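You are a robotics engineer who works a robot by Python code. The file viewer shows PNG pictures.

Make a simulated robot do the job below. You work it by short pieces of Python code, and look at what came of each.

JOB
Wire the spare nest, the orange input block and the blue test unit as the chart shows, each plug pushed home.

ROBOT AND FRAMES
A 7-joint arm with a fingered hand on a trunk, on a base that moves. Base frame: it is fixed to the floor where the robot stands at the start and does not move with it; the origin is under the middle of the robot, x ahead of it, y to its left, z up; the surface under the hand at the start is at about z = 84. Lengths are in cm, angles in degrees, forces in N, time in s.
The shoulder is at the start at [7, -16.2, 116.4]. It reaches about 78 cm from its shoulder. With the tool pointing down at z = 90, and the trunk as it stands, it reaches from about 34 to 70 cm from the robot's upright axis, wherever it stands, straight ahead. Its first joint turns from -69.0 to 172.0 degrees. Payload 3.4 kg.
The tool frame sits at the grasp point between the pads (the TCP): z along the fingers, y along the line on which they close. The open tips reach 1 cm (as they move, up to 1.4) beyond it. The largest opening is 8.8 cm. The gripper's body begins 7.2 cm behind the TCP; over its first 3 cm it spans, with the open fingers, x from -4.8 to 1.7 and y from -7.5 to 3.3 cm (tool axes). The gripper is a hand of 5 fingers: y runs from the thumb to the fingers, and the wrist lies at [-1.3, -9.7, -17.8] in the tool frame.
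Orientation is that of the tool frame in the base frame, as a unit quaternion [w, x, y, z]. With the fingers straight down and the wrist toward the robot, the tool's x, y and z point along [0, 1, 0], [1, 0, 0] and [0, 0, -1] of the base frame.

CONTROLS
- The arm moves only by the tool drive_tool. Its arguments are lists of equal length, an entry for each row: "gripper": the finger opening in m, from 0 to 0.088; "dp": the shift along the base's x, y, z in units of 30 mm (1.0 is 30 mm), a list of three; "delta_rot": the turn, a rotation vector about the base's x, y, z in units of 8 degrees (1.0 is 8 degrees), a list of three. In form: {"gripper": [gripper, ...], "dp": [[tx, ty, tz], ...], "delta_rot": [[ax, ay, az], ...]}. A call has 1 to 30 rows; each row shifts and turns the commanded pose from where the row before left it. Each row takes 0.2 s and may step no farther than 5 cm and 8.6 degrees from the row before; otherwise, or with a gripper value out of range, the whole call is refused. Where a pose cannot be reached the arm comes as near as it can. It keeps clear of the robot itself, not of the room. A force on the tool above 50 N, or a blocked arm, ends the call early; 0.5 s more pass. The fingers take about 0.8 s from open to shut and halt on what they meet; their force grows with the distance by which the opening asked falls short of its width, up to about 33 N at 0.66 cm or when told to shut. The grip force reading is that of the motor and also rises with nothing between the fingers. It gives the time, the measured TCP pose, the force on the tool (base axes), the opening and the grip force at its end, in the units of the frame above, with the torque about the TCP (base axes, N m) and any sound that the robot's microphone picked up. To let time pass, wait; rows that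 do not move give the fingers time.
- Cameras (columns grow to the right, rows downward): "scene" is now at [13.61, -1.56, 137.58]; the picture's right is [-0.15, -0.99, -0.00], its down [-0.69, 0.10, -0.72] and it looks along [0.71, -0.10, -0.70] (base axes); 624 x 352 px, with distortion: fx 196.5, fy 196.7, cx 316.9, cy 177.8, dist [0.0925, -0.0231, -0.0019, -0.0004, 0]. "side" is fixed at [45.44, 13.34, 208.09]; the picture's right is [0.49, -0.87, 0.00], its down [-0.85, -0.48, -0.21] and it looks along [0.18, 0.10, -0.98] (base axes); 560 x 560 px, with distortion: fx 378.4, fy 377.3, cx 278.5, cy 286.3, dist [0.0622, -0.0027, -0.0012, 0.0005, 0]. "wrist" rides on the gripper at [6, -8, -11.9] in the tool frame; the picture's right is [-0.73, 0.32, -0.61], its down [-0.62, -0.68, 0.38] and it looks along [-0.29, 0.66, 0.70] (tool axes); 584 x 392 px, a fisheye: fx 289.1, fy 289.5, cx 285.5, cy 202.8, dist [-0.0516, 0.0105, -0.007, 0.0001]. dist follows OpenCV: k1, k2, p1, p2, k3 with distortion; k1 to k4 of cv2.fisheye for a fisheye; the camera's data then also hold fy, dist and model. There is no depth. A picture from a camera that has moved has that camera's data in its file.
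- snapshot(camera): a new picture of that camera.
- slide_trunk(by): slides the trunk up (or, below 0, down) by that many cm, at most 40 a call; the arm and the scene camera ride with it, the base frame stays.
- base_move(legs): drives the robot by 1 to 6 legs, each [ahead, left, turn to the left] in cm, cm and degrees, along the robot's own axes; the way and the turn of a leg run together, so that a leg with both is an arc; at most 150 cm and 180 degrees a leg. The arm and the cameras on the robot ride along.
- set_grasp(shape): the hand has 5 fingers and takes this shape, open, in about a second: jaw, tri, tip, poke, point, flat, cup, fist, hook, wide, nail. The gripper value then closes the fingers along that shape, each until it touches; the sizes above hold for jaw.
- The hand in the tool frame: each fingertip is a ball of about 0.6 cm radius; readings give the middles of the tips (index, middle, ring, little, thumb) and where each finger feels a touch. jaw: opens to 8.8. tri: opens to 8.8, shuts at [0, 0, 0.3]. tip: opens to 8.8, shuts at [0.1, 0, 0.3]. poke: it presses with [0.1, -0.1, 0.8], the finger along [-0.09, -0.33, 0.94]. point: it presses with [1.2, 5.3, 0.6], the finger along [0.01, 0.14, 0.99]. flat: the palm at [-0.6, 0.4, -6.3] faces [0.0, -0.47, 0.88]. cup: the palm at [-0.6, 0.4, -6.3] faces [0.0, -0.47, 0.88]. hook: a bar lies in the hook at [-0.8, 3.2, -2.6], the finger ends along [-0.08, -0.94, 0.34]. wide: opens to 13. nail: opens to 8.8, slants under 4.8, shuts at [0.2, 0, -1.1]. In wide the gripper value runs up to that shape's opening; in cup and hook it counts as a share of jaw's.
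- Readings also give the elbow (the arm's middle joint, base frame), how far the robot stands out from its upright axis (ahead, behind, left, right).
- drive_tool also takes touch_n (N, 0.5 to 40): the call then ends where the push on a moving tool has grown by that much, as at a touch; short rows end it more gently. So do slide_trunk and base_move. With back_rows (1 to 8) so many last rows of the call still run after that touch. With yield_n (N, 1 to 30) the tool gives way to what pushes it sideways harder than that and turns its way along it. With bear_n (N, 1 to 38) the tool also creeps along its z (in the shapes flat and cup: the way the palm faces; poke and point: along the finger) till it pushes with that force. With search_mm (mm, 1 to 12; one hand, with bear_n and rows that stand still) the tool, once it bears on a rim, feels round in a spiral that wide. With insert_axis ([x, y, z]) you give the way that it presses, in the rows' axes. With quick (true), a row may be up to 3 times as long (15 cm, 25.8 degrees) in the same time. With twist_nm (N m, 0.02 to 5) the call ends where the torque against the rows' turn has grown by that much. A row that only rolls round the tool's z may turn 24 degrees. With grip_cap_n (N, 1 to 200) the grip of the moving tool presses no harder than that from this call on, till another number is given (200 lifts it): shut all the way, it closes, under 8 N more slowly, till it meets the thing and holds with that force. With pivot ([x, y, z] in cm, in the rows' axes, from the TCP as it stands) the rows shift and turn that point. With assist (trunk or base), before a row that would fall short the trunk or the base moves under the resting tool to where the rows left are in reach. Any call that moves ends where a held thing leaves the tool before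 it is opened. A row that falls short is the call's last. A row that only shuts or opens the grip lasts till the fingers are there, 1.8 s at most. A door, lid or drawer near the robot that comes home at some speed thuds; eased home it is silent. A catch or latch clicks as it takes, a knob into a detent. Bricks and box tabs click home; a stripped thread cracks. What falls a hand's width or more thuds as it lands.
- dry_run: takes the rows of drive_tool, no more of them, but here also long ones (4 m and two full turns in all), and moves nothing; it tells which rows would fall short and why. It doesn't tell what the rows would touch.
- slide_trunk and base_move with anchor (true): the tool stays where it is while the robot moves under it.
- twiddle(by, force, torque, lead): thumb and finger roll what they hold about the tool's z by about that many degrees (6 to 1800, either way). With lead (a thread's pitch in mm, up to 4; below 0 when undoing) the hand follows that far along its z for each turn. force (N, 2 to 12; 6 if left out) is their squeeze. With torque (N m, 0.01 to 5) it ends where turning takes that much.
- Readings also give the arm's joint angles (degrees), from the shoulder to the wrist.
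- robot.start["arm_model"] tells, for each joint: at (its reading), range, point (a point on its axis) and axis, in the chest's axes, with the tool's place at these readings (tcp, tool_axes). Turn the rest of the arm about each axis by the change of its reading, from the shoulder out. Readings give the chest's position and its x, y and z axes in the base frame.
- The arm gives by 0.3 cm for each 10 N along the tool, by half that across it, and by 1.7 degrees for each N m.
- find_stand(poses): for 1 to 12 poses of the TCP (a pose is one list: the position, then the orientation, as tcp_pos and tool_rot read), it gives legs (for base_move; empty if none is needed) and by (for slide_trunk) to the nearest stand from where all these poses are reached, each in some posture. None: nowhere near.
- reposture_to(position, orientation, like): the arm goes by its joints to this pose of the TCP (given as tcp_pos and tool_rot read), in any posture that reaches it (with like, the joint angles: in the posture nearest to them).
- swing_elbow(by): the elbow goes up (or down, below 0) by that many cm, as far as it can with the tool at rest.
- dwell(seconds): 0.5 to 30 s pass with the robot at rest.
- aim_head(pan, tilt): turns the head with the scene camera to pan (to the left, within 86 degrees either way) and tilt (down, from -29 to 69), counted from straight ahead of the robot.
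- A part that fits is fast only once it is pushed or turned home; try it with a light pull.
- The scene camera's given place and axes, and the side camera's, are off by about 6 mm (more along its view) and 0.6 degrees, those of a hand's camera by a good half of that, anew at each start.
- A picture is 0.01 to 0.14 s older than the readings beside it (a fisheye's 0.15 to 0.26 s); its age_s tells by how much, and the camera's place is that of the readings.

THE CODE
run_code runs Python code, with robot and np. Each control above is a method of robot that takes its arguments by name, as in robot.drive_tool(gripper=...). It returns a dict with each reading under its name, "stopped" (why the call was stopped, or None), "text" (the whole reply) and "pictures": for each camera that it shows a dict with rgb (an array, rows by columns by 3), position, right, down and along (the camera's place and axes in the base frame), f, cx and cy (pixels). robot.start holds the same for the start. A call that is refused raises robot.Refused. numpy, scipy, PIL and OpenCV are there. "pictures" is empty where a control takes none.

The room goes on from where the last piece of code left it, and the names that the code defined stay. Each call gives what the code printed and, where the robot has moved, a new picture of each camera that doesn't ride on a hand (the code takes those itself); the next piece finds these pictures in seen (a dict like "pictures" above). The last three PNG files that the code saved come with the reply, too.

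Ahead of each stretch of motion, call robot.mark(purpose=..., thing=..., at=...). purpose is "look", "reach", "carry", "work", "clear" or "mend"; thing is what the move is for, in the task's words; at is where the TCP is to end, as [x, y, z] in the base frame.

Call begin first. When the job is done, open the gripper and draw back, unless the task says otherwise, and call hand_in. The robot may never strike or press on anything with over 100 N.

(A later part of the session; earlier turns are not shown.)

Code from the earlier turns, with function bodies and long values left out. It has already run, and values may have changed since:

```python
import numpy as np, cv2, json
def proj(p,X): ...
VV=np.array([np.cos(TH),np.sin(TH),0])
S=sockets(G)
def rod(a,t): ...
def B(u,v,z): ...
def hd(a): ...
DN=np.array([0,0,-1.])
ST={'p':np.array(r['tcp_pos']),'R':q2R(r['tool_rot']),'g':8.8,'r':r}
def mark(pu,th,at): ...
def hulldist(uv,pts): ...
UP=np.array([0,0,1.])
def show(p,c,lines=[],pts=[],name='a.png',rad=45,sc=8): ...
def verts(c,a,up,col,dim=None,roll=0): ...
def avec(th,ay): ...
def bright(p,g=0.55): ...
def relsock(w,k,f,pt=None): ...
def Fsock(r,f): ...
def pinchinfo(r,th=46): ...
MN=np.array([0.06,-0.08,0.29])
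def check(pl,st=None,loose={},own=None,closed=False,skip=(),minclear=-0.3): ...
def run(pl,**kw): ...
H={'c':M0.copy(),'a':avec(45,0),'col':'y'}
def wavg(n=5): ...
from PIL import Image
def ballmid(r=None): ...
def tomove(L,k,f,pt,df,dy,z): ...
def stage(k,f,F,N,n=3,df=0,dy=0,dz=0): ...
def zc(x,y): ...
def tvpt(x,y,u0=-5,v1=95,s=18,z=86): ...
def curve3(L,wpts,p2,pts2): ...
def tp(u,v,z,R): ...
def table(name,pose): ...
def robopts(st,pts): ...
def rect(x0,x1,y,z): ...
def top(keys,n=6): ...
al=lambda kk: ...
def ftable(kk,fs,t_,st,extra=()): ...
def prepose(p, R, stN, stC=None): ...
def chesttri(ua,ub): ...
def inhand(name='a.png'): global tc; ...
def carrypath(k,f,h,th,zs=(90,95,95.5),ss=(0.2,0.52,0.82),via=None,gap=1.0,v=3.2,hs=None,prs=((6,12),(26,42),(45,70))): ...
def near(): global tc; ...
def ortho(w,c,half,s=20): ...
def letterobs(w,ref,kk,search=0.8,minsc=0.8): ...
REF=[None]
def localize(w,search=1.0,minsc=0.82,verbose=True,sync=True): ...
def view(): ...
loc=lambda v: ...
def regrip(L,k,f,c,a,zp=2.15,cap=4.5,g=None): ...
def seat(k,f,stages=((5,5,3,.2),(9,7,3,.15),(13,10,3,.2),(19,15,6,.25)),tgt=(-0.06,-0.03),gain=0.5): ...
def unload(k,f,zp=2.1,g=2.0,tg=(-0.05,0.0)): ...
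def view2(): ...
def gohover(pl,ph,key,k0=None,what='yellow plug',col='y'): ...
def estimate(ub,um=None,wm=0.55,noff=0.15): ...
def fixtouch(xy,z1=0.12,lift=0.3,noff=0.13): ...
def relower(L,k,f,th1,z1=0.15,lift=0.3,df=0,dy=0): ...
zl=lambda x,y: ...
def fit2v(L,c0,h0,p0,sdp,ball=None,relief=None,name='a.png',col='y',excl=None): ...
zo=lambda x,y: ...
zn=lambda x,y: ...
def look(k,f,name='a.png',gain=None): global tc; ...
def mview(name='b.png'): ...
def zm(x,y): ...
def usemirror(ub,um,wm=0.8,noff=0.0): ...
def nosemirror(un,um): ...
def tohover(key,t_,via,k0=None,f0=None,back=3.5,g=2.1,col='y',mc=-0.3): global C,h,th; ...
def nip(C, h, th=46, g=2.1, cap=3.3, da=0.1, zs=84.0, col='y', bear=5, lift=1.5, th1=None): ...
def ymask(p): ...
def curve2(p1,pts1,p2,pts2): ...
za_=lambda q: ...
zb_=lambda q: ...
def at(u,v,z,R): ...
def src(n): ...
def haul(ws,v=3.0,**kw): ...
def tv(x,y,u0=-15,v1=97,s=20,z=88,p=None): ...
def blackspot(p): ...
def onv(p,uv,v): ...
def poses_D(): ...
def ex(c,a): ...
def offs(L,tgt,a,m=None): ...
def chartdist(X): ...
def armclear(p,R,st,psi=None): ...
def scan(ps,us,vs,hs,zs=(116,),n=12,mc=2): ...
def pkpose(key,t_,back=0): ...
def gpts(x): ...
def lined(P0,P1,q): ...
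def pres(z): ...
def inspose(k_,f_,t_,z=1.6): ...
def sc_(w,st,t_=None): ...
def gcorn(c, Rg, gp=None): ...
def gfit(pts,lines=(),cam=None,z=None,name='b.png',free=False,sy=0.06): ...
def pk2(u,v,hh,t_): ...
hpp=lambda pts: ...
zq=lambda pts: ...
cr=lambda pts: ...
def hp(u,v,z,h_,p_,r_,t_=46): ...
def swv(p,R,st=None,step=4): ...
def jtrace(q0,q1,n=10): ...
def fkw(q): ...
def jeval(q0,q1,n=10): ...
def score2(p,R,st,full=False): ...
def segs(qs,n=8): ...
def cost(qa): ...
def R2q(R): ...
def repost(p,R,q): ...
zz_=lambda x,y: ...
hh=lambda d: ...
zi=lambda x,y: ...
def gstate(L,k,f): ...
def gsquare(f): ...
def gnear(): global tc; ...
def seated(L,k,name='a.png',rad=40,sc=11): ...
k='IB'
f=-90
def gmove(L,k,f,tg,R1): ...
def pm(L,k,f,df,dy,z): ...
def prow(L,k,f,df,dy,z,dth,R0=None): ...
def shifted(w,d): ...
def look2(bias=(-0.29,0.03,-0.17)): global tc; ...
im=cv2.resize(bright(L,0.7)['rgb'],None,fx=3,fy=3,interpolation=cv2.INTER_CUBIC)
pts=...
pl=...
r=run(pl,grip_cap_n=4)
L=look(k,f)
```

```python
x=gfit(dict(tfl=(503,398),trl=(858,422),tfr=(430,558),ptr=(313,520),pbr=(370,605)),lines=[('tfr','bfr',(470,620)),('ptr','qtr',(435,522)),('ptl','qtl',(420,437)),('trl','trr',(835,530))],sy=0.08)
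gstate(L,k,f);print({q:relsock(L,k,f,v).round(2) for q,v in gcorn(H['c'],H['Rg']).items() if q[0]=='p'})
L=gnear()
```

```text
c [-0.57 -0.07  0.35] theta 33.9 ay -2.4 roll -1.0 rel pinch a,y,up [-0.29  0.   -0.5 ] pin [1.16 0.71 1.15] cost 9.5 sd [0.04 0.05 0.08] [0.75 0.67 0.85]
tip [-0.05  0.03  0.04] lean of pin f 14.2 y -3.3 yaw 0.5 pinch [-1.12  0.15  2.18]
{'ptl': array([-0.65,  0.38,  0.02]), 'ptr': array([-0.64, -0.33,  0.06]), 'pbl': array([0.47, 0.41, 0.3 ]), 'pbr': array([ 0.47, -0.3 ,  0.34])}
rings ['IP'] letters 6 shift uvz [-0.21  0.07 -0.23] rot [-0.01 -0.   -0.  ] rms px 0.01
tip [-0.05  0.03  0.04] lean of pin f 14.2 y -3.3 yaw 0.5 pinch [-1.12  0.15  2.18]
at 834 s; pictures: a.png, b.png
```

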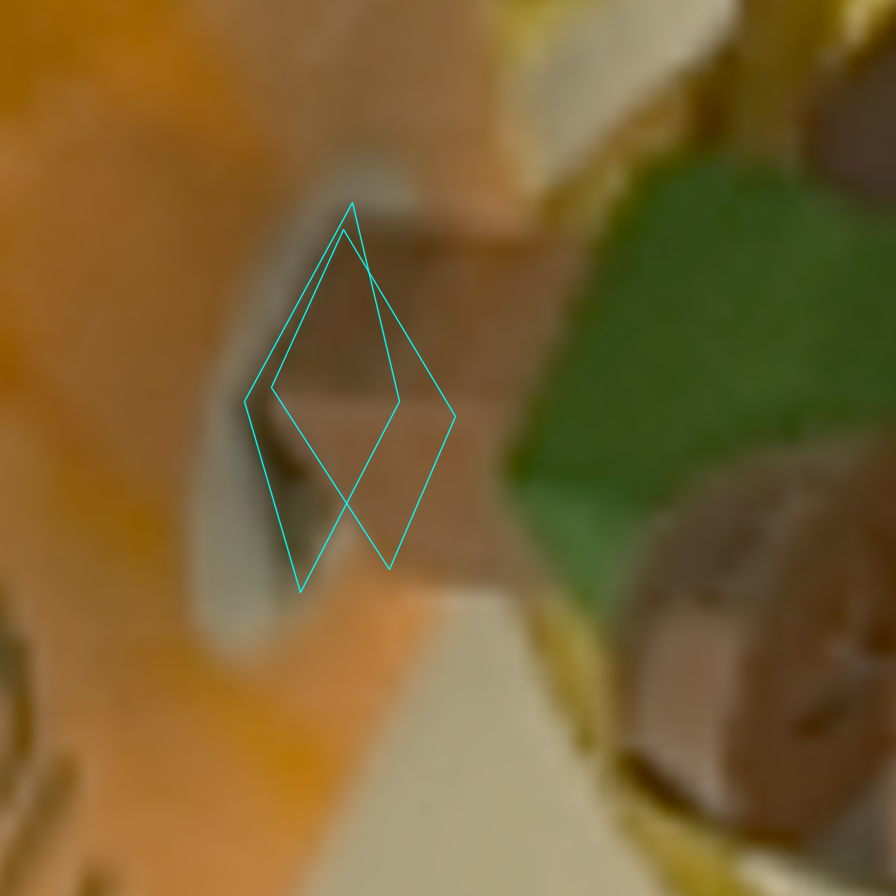

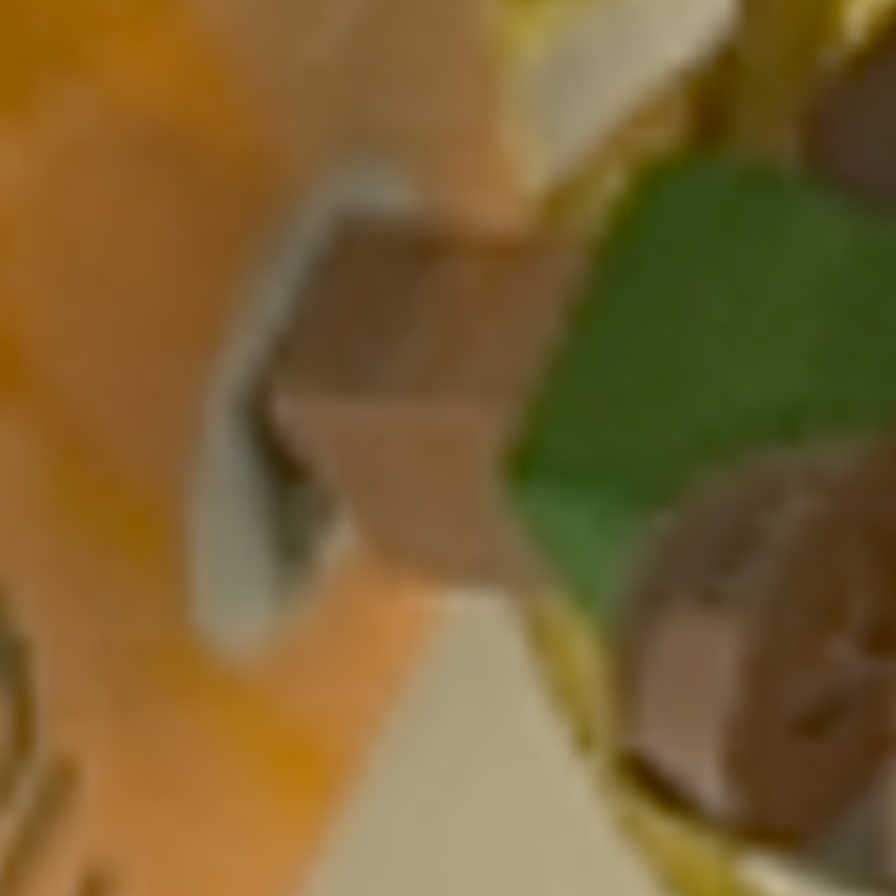

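```python
pl=[prow(L,k,f,*q) for q in [(-1.07,0.12,2.02,-1),(-0.98,0.1,1.95,-4),(-0.83,0.08,1.95,-8),(-0.68,0.06,1.95,-12),(-0.56,0.05,1.92,-14),(-0.54,0.05,1.88,-14),(-0.54,0.05,1.88,-14)]];check(pl,closed=True)
mark('work','green plug into BUS on the orange block',S[k]+[0,0,1.4])
r=run(pl,grip_cap_n=4);print('F',Fsock(r,f));th=34
L=look(k,f,name='c.png');L=gnear()
```

```text
n 7 min score 25.0 clear (1.2, 'itip/0') at row 1
t 835.6 uvz [20.22 62.18 89.57] err [-0.02 -0.26  0.46] [-0.15 -0.33  0.22] F [-1.2, 1.0, 2.6] open 0.64 2.8 q [-50.  71.  18.  56.  42. -15.  19.] stop None
   | touch: [[0.07, 0.69, 0.21], -, -, -, [-0.21, -0.85, 0.31]]
   | joints allow a turn about the tool's z of: [100.0, 0.0]
F [-1.31 -0.85  2.6 ]
   index centre f -0.01 y 0.84 a 0.04 contact-centre f -0.02 y -0.15 a -0.10
   thumb centre f 0.27 y -0.94 a -0.11 contact-centre f -0.01 y 0.09 a -0.02
rings ['IP'] letters 6 shift uvz [-0.17  0.17 -0.3 ] rot [ 0.14  0.01 -0.07] rms px 0.11
rings ['IP'] letters 6 shift uvz [-0.17  0.17 -0.29] rot [ 0.08 -0.   -0.09] rms px 0.05
tip [ 0.04  0.13 -0.34] lean of pin f 0.6 y -3.0 yaw 1.4 pinch [-0.44  0.28  2.02]
at 836 s; pictures: scene, side, c.png, a.png, b.png
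```

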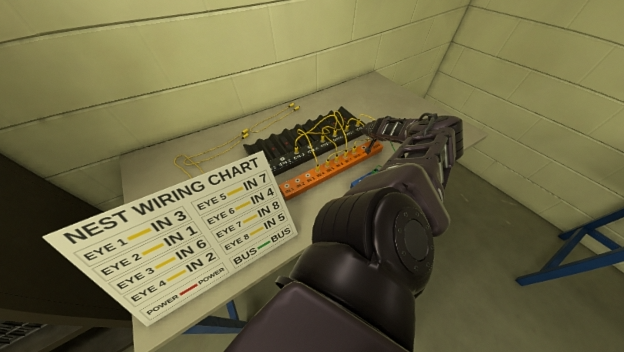

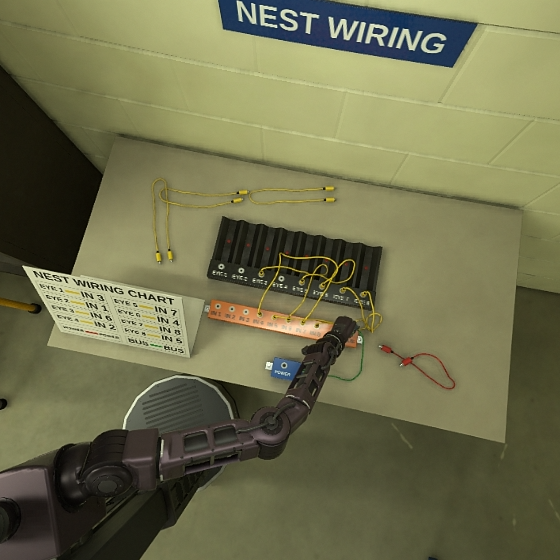

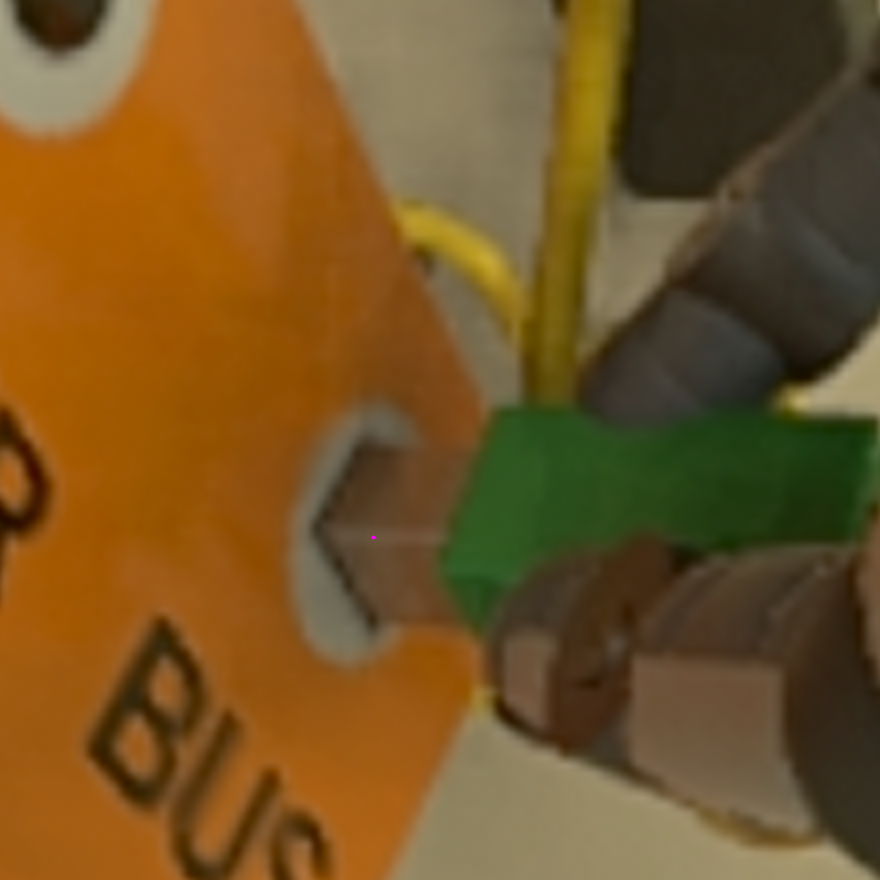

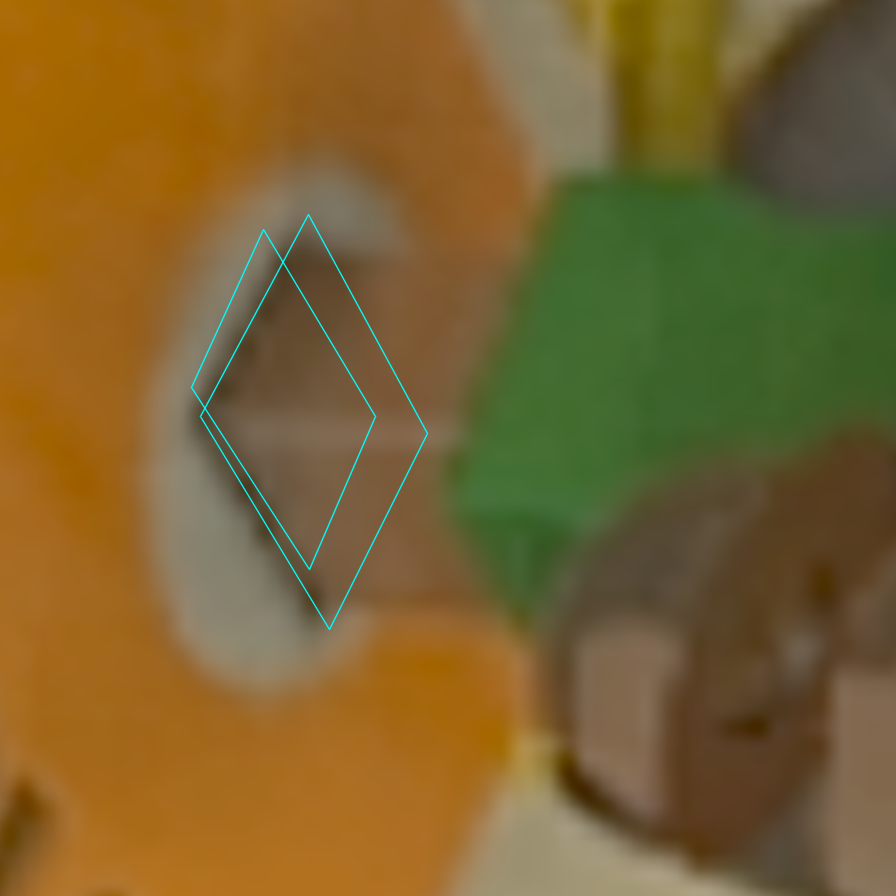

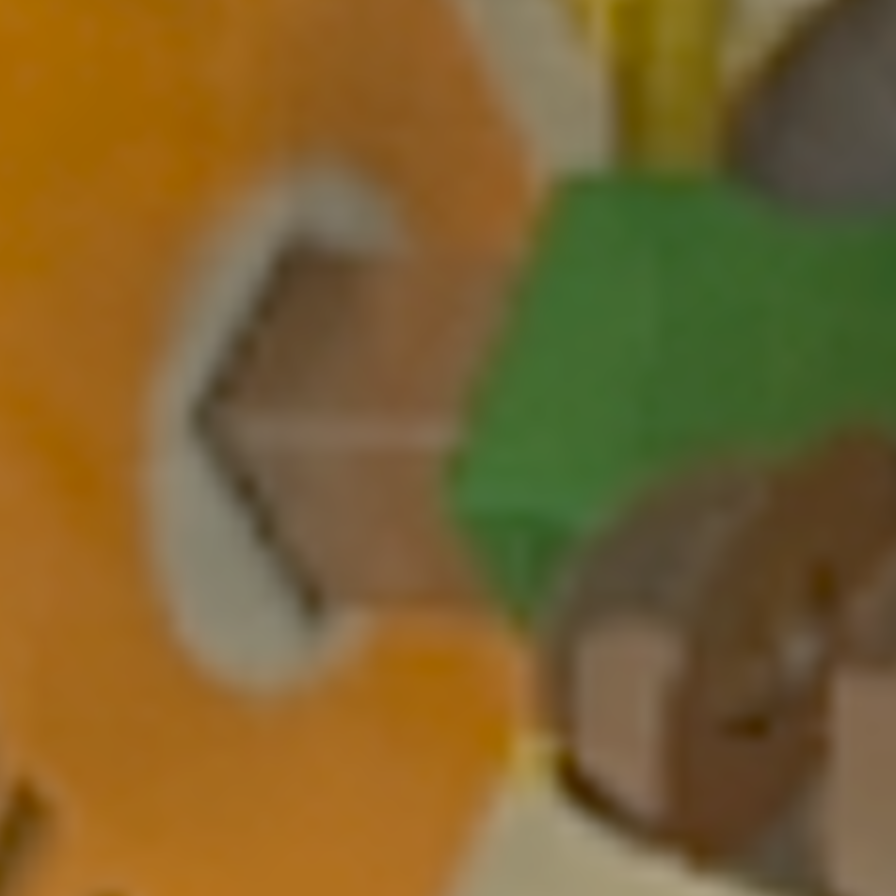

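```python
r=stage(k,f,5.5,5.5,n=3,dz=0.25,dy=-0.15);print('F',Fsock(r,f));L=look(k,f,name='c.png');L=gnear()
```

```text
t 836.4 uvz [20.24 62.18 89.32] err [-0.07 -0.24  0.35] [ 0.03 -0.08  0.21] F [-0.5, 1.0, 4.0] open 0.64 5.4 q [-50.  70.  18.  55.  41. -15.  19.] stop None
   | mean force: [0.51, 1.32, 4.15]
   | touch: [[0.07, 0.77, 0.27], -, -, -, [-0.18, -0.82, 0.15]]
   | joints allow a turn about the tool's z of: [100.0, 0.0]
   index centre f -0.01 y 0.84 a 0.04 contact-centre f 0.02 y -0.07 a -0.05
   thumb centre f 0.25 y -0.93 a -0.23 contact-centre f -0.11 y 0.11 a -0.01
F [-1.11  0.88  4.15]
   index centre f -0.01 y 0.84 a 0.04 contact-centre f 0.02 y -0.07 a -0.05
   thumb centre f 0.25 y -0.93 a -0.23 contact-centre f -0.11 y 0.11 a -0.01
rings ['IP'] letters 6 shift uvz [-0.25  0.17 -0.28] rot [ 0.08 -0.   -0.07] rms px 0.05
rings ['IP'] letters 6 shift uvz [-0.25  0.17 -0.27] rot [ 0.05 -0.01 -0.07] rms px 0.04
tip [-0.    0.03 -0.53] lean of pin f 0.6 y -3.0 yaw 1.4 pinch [-0.49  0.19  1.89]
at 836 s; pictures: scene, side, c.png, a.png, b.png
```

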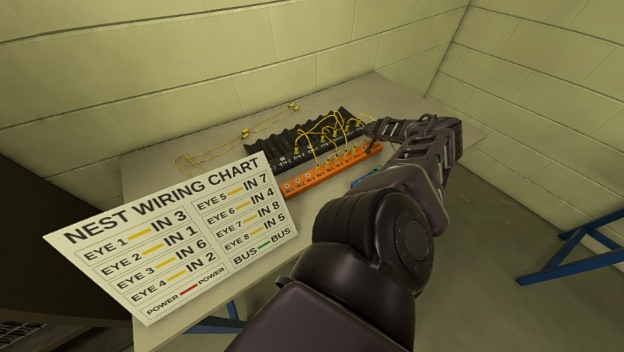

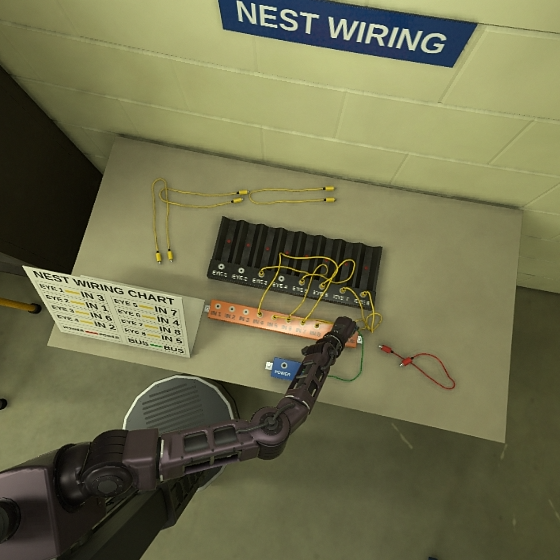

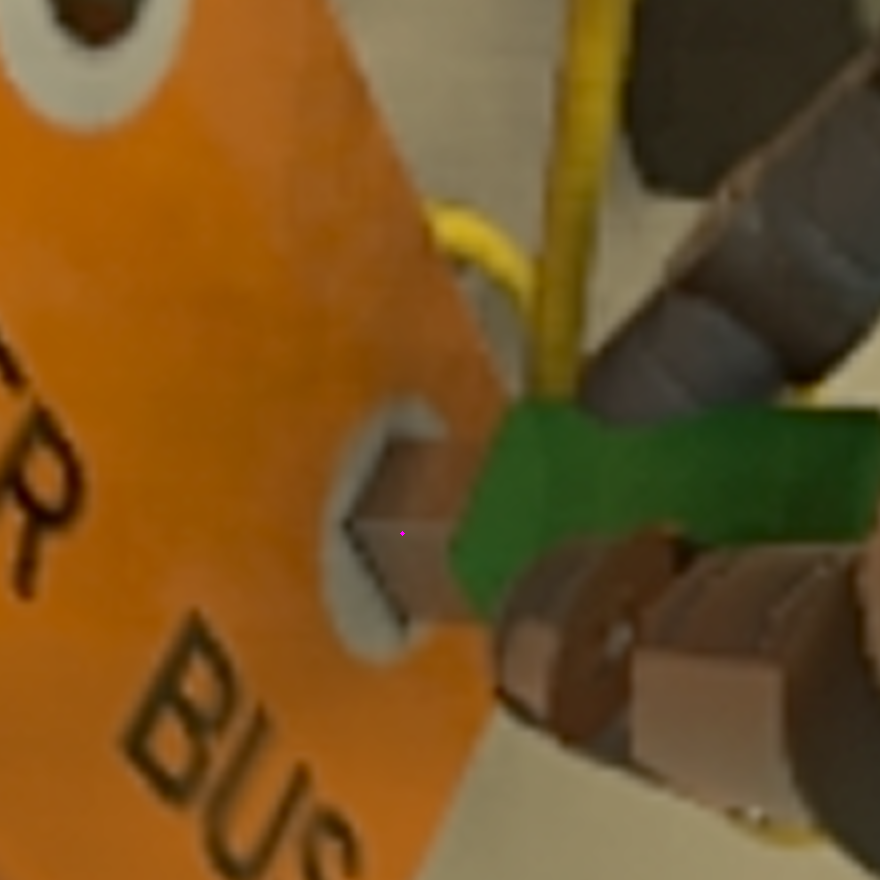

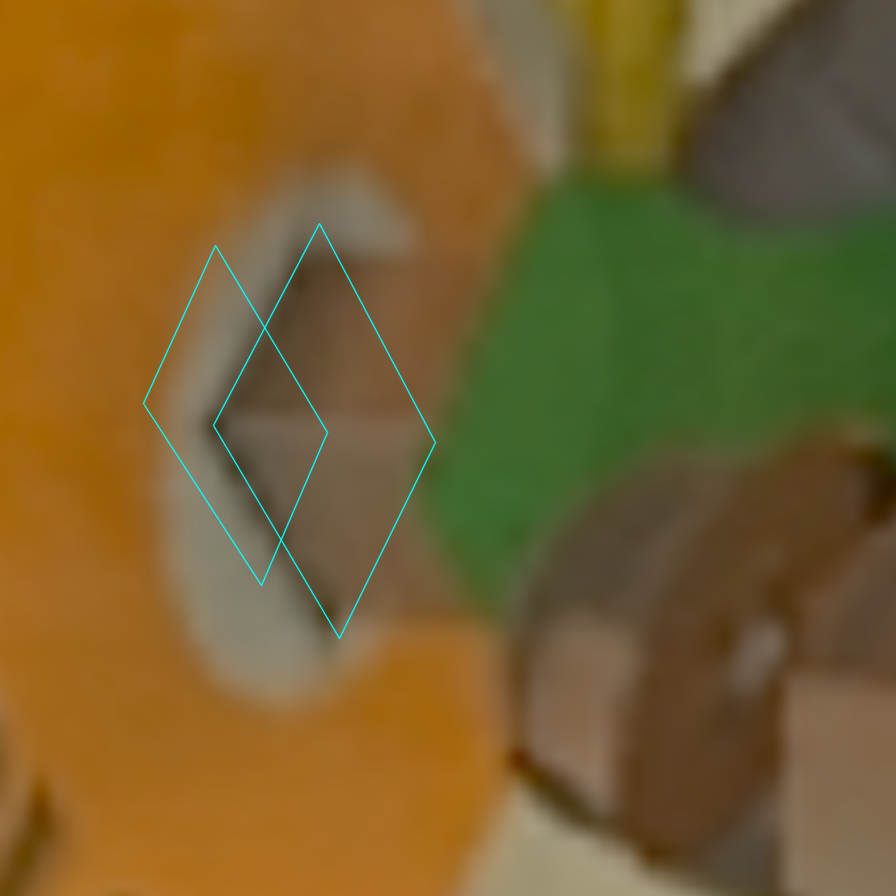

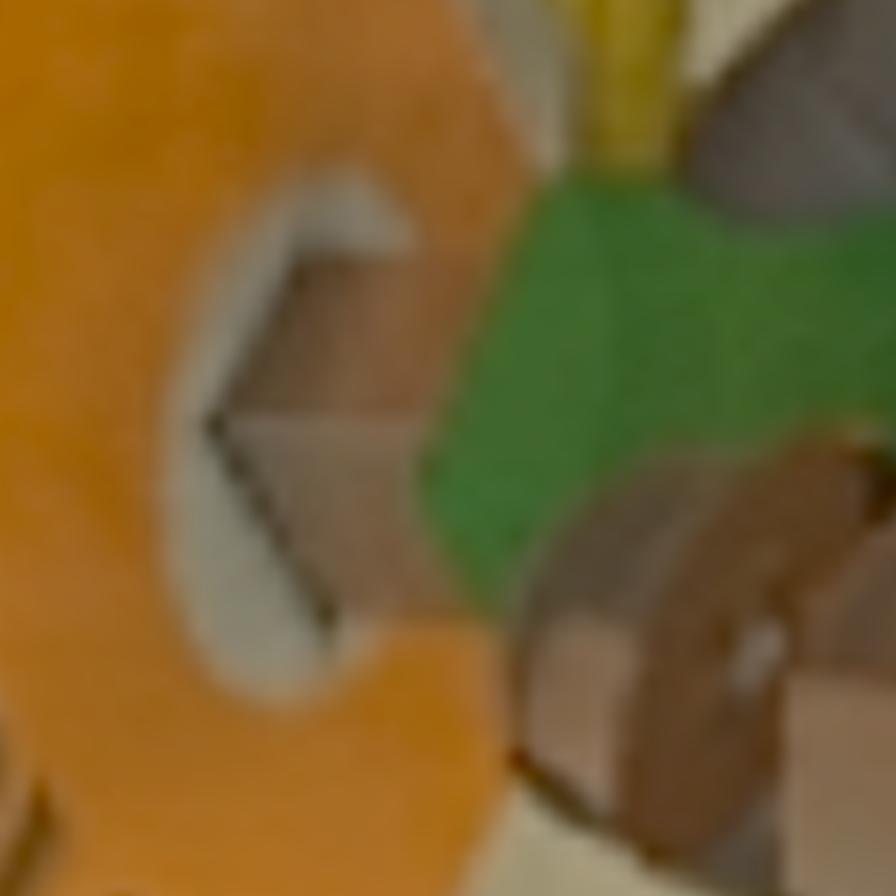

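```python
r=stage(k,f,8.5,7,n=3,dz=0.25,dy=-0.06,df=0.03);print('F',Fsock(r,f));L=look(k,f,name='c.png');L=gnear()
```

```text
t 837.2 uvz [20.22 62.16 89.09] err [-0.07 -0.22  0.31] [-0.12 -0.09  0.04] F [-0.6, 0.5, 5.8] open 0.6 7.0 q [-48.  70.  16.  54.  41. -15.  19.] stop None
   | mean force: [-0.46, 0.78, 5.8]
   | touch: [[0.13, 0.68, 0.29], -, -, -, [-0.08, -0.83, 0.23]]
   | joints allow a turn about the tool's z of: [100.0, 0.0]
   index centre f -0.02 y 0.79 a 0.02 contact-centre f -0.01 y -0.11 a 0.03
   thumb centre f 0.12 y -0.96 a -0.19 contact-centre f -0.01 y 0.13 a 0.07
F [-0.88 -0.21  5.8 ]
   index centre f -0.02 y 0.79 a 0.02 contact-centre f -0.01 y -0.11 a 0.03
   thumb centre f 0.12 y -0.96 a -0.19 contact-centre f -0.01 y 0.13 a 0.07
rings ['IP'] letters 6 shift uvz [-0.18  0.17 -0.19] rot [ 0.09  0.02 -0.13] rms px 0.05
rings ['IP'] letters 6 shift uvz [-0.18  0.17 -0.19] rot [ 0.07  0.01 -0.13] rms px 0.04
tip [ 0.07  0.03 -0.72] lean of pin f 0.7 y -2.9 yaw 1.3 pinch [-0.49  0.14  1.69]
at 837 s; pictures: scene, side, c.png, a.png, b.png
```

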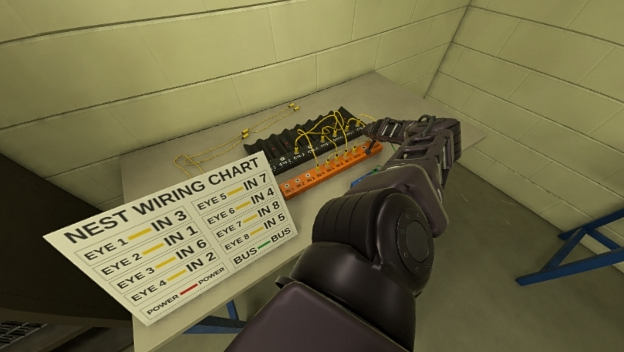

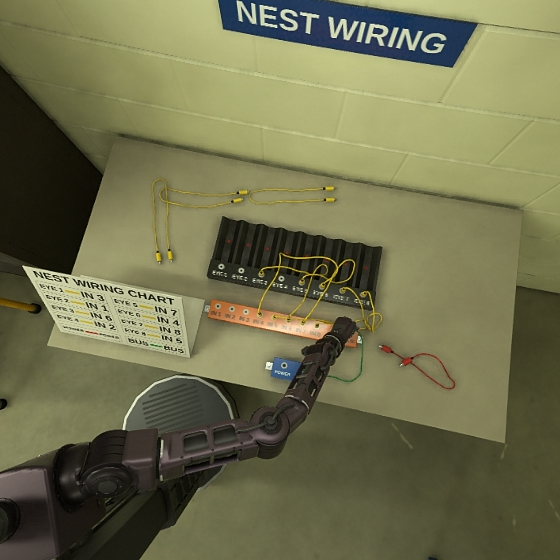

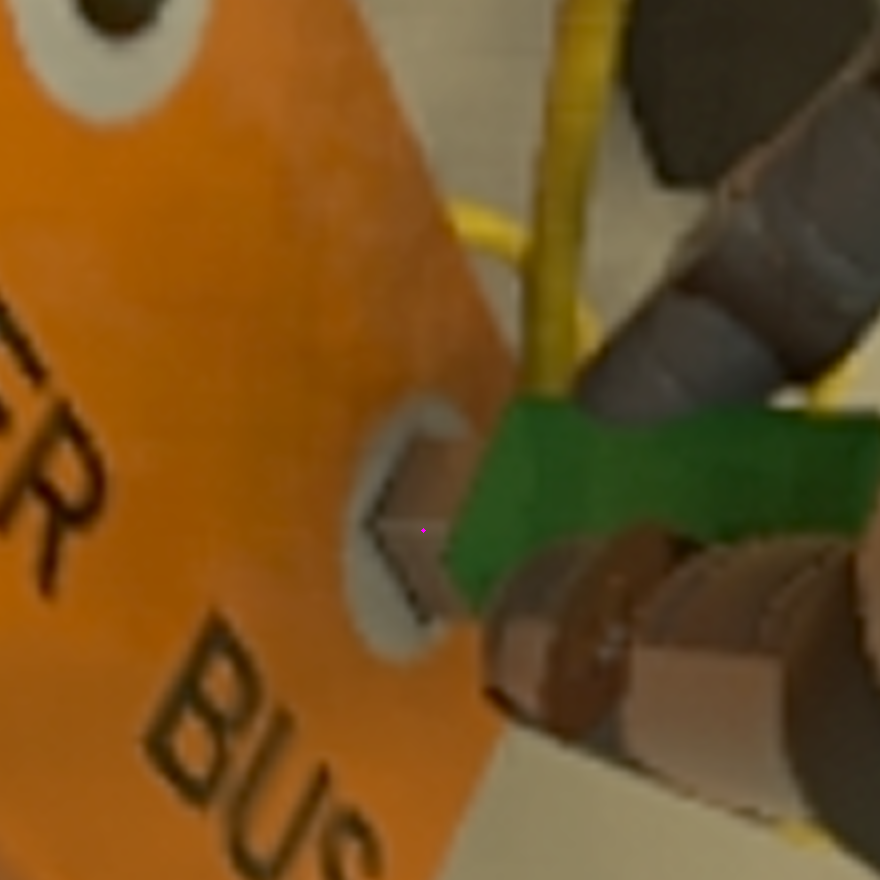

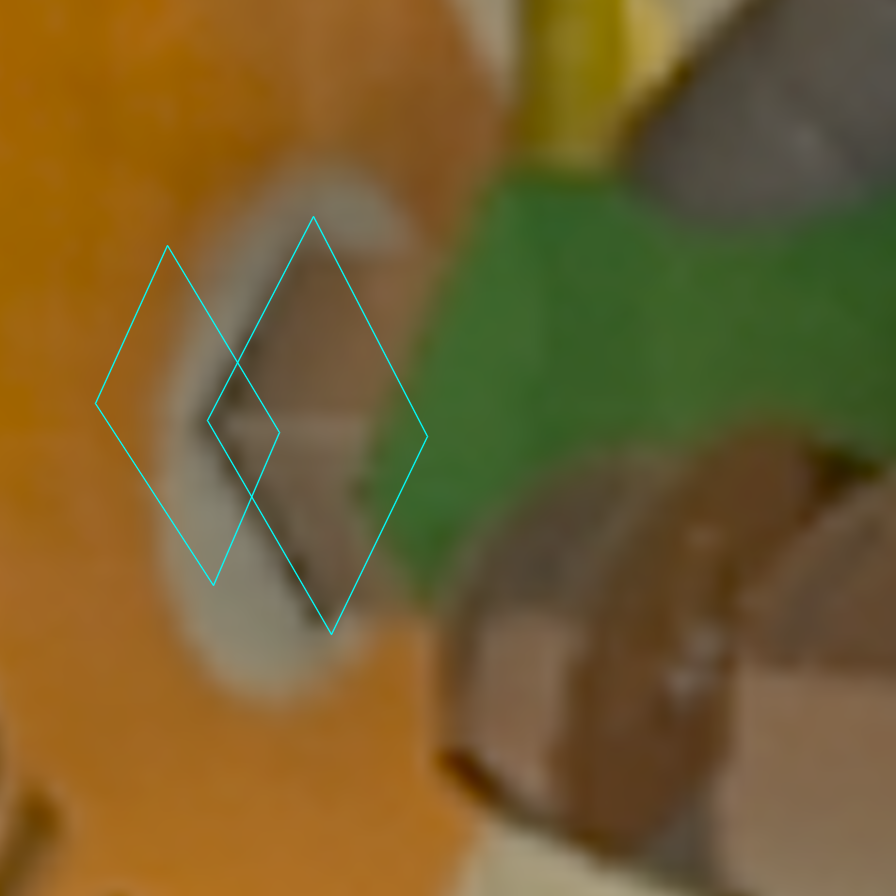

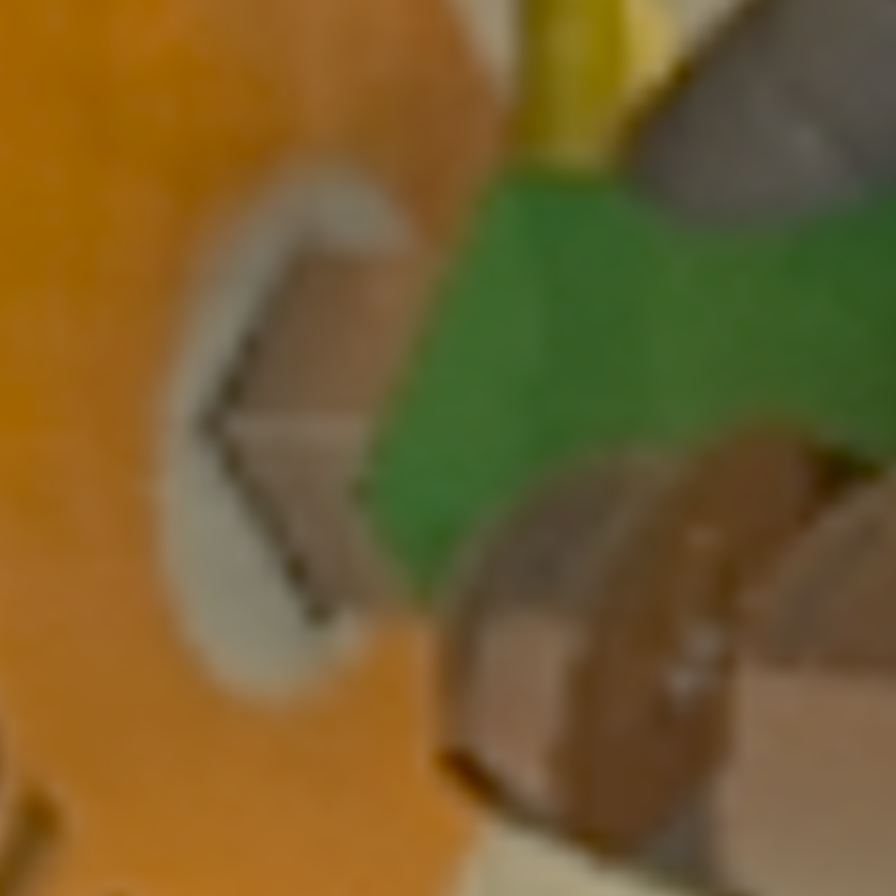

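```python
def unload2(k,f,zp,dth,g=2.3,tg=(-0.03,0.03)):
    r=ST['r'];F=Fsock(r,f);R=ST['R'];p0=ST['p'].copy();rel=hd(f)*F[0]*0.045+hd(f+90)*F[1]*0.035+UP*F[2]*0.04;m=MN+[0,0,0.03]
    d=relsock(L,k,f,m);p1=p0+rel*0.75;c1=p0+rel+R@m;c2=c1+hd(f)*(tg[0]-d[0])+hd(f+90)*(tg[1]-d[1])+UP*(zp-d[2]);pl=[(p1,R,0),(p1,R,g),(p1+rel*0.25,R,g)]
    for s in (0.33,0.67,1,1,1):
        Rs=rod(hd(f+90),np.radians(-dth*s))@R;pl.append((c1+(c2-c1)*s-Rs@m,Rs,g))
    return run(pl,grip_cap_n=4)
mark('work','fresh grip on the green plug in BUS',S[k]+[0,0,2.5])
r=unload2(k,f,2.35,12);th=46;REF[0]=None
L=localize(wavg(4));print(relsock(L,k,f,ballmid()),relsock(L,k,f,MN))
V=proj(L,verts(S[k]+[0,0,1.33+0.65],DN,VV,'g'));show(bright(L,0.65),S[k]+[0,0,1.5],[hulldist(V,np.zeros((1,2)))[1]],[],'a.png',rad=50,sc=9);
```

```text
t 839.5 uvz [20.64 61.87 89.73] err [-0.28 -0.31 -0.08] [0.42 0.19 0.04] F [0.6, -0.4, 0.3] open 2.49 0.1 q [-42.  61.  26.  62.  12. -27.  22.] stop None
   | mean force: [0.28, -0.37, 0.68]
   | joints allow a turn about the tool's z of: [90.0, -20.0]
rings ['IP'] letters 0 shift uvz [-0.25  0.07 -0.15] rot [-0. -0. -0.] rms px 0.03
[-0.08 -0.18  2.45] [-0.1  -0.27  2.34]
at 840 s; pictures: scene, side, a.png
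```

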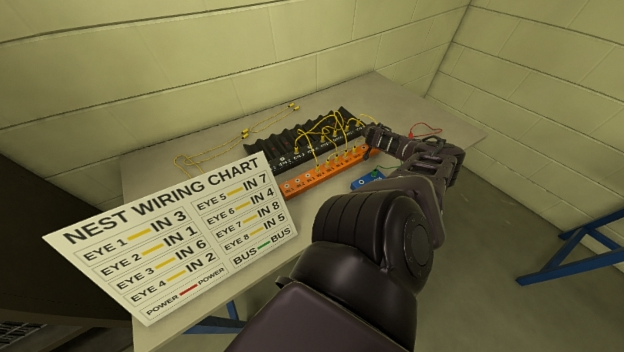

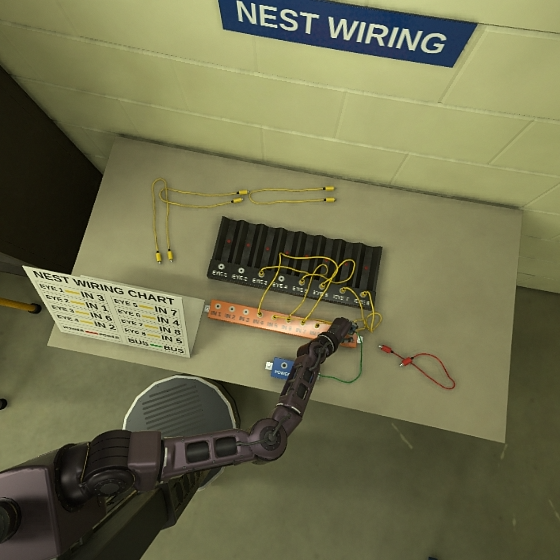

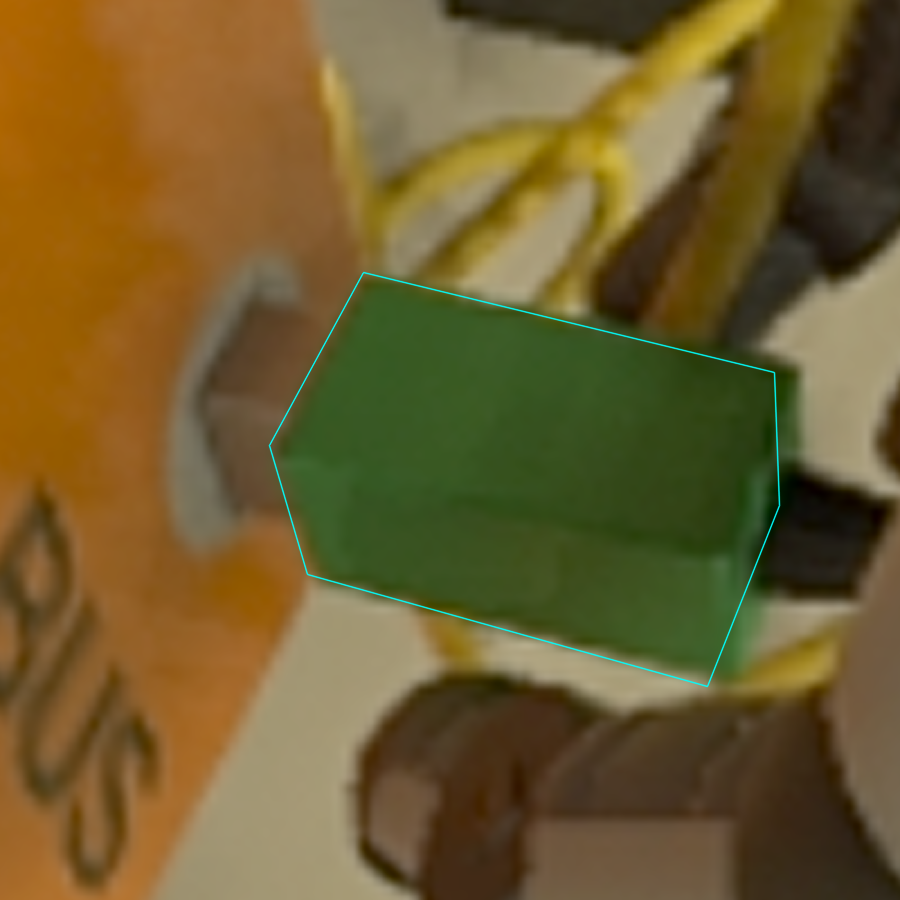

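```python
R=ST['R'];m=MN+[0,0,0.0]
pa=tomove(L,k,f,m,-0.03,0.2,2.7);pb=tomove(L,k,f,m,-0.03,0.12,3.2);pc_=tomove(L,k,f,m,-0.03,0.05,3.08)
r=run([(pa,R,2.3),(pb,R,2.3),(pb,R,2.3),(pc_,R,0),(pc_,R,0),(pc_,R,0)],grip_cap_n=5);pinchinfo(r,th)
L=localize(wavg(4));print('F',Fsock(r,f),relsock(L,k,f,ballmid()))
V=proj(L,verts(S[k]+[0,0,1.33+0.72],DN,VV,'g'));show(bright(L,0.65),S[k]+[0,0,1.8],[hulldist(V,np.zeros((1,2)))[1]],[],'a.png',rad=50,sc=9);
```

```text
t 841.2 uvz [20.74 62.22 90.44] err [ 0.04 -0.24  0.15] [0.04 0.01 0.15] F [0.1, -0.3, -0.2] open 1.25 5.4 q [-43.  62.  27.  62.  14. -28.  22.] stop None
   | mean force: [0.11, -0.06, 0.11]
   | touch: [[0.06, 0.38, 0.28], -, -, -, [-0.02, -1.14, 0.21]]
   | joints allow a turn about the tool's z of: [90.0, -20.0]
   index centre f -0.01 y 0.85 a 0.04 contact-centre f 0.03 y -0.47 a -0.04
   thumb centre f -0.04 y -1.60 a -0.12 contact-centre f 0.06 y 0.46 a 0.01
rings ['IP'] letters 0 shift uvz [-0.23  0.09 -0.06] rot [ 0.   -0.   -0.01] rms px 0.02
F [0.09 0.09 0.11] [-0.14 -0.06  3.21]
at 841 s; pictures: scene, side, a.png
```

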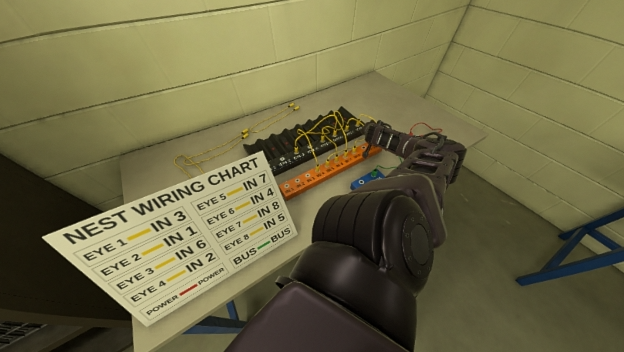

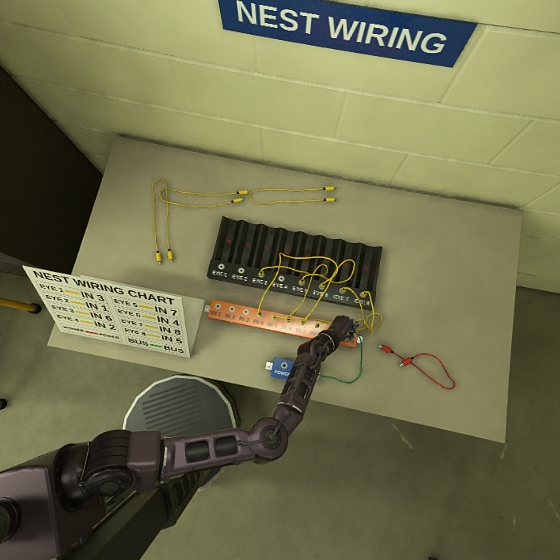

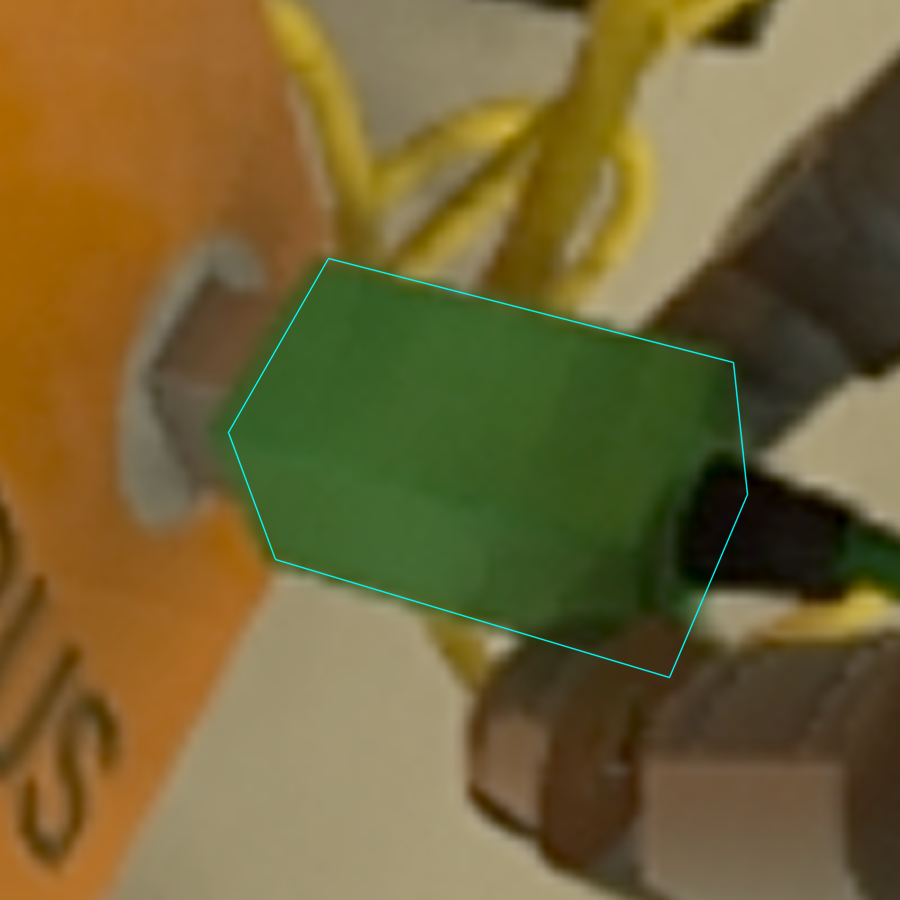

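```python
mark('work','green plug home in BUS on the orange block',S[k]+[0,0,2.5])
r=stage(k,f,7,6,n=2,dz=0.25,dy=-0.15,df=0.08)
ok,L=seat(k,f,stages=((10,8,3,.25),(13,10,3,.25),(19,14,6,.25)),tgt=(-0.03,0.0));print(ok)
```

```text
t 842.0 uvz [20.69 62.12 90.24] err [-0.12 -0.21  0.11] [-0.21 -0.13  0.02] F [0.5, -0.8, 5.8] open 1.09 6.3 q [-42.  61.  26.  61.  13. -27.  22.] stop None
   | touch: [[0.09, 0.45, 0.33], -, -, -, [-0.03, -1.07, 0.16]]
   | joints allow a turn about the tool's z of: [90.0, -20.0]
   index centre f -0.01 y 0.85 a 0.04 contact-centre f 0.04 y -0.40 a 0.01
   thumb centre f 0.07 y -1.56 a -0.27 contact-centre f -0.07 y 0.49 a 0.11
t 843.1 uvz [20.88 62.34 89.68] err [ 0.11 -0.42 -0.23] [ 0.12  0.07 -0.17] F [-0.6, -0.2, 3.7] open 0.85 8.0 q [-40.  61.  25.  60.  12. -26.  21.] stop None
   | mean force: [0.45, -0.27, 2.28]
   | touch: [[0.13, 0.39, 0.12], -, -, -, [0.03, -1.13, 0.2]]
   | joints allow a turn about the tool's z of: [90.0, -20.0]
   index centre f -0.02 y 0.45 a -0.06 contact-centre f -0.13 y -0.06 a -0.01
   thumb centre f -0.05 y -1.25 a -0.13 contact-centre f 0.04 y 0.12 a 0.05
rings ['IP'] letters 0 shift uvz [-0.19  0.04 -0.17] rot [-0.01 -0.   -0.  ] rms px 0.03
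F [0.39 0.35 2.28] pinch [ 0.   -0.17  2.34]
t 844.2 uvz [20.78 62.31 89.23] err [-0.06 -0.23  0.03] [ 0.06 -0.1   0.06] F [-0.2, 0.3, 10.2] open 0.58 10.2 q [-38.  61.  24.  58.  12. -26.  21.] stop None
   | mean force: [0.84, -0.41, 9.01]
   | touch: [[0.05, 0.51, 0.34], -, -, -, [-0.31, -1.01, 0.26]]
   | joints allow a turn about the tool's z of: [80.0, -20.0]
   index centre f 0.05 y 0.38 a 0.03 contact-centre f 0.02 y 0.13 a -0.01
   thumb centre f 0.25 y -1.12 a -0.33 contact-centre f 0.01 y 0.11 a 0.04
rings ['IP'] letters 0 shift uvz [-0.3   0.09 -0.14] rot [-0.01 -0.   -0.01] rms px 0.03
F [0.64 0.68 9.01] pinch [ 0.05 -0.06  2.04]
t 845.7 uvz [20.62 62.36 88.68] err [-0.04 -0.22 -0.17] [-0.26 -0.14  0.1 ] F [-0.8, 0.4, 14.7] open 0.2 13.6 q [-35.  60.  22.  56.  10. -25.  21.] stop None
   | mean force: [-0.2, 0.22, 13.87]
   | touch: [[0.1, 0.4, 0.28], -, -, -, [-0.61, -1.15, 0.25]]
   | joints allow a turn about the tool's z of: [80.0, -10.0]
   index centre f 0.09 y 0.40 a 0.13 contact-centre f -0.09 y 0.00 a -0.10
   thumb centre f 0.44 y -1.11 a -0.47 contact-centre f 0.02 y -0.04 a -0.04
rings ['IP'] letters 0 shift uvz [-0.29  0.1  -0.11] rot [-0.01 -0.   -0.01] rms px 0.03
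F [-0.27 -0.13 13.87] pinch [0.07 0.06 1.55]
False
at 846 s; pictures: scene, side, a.png
```

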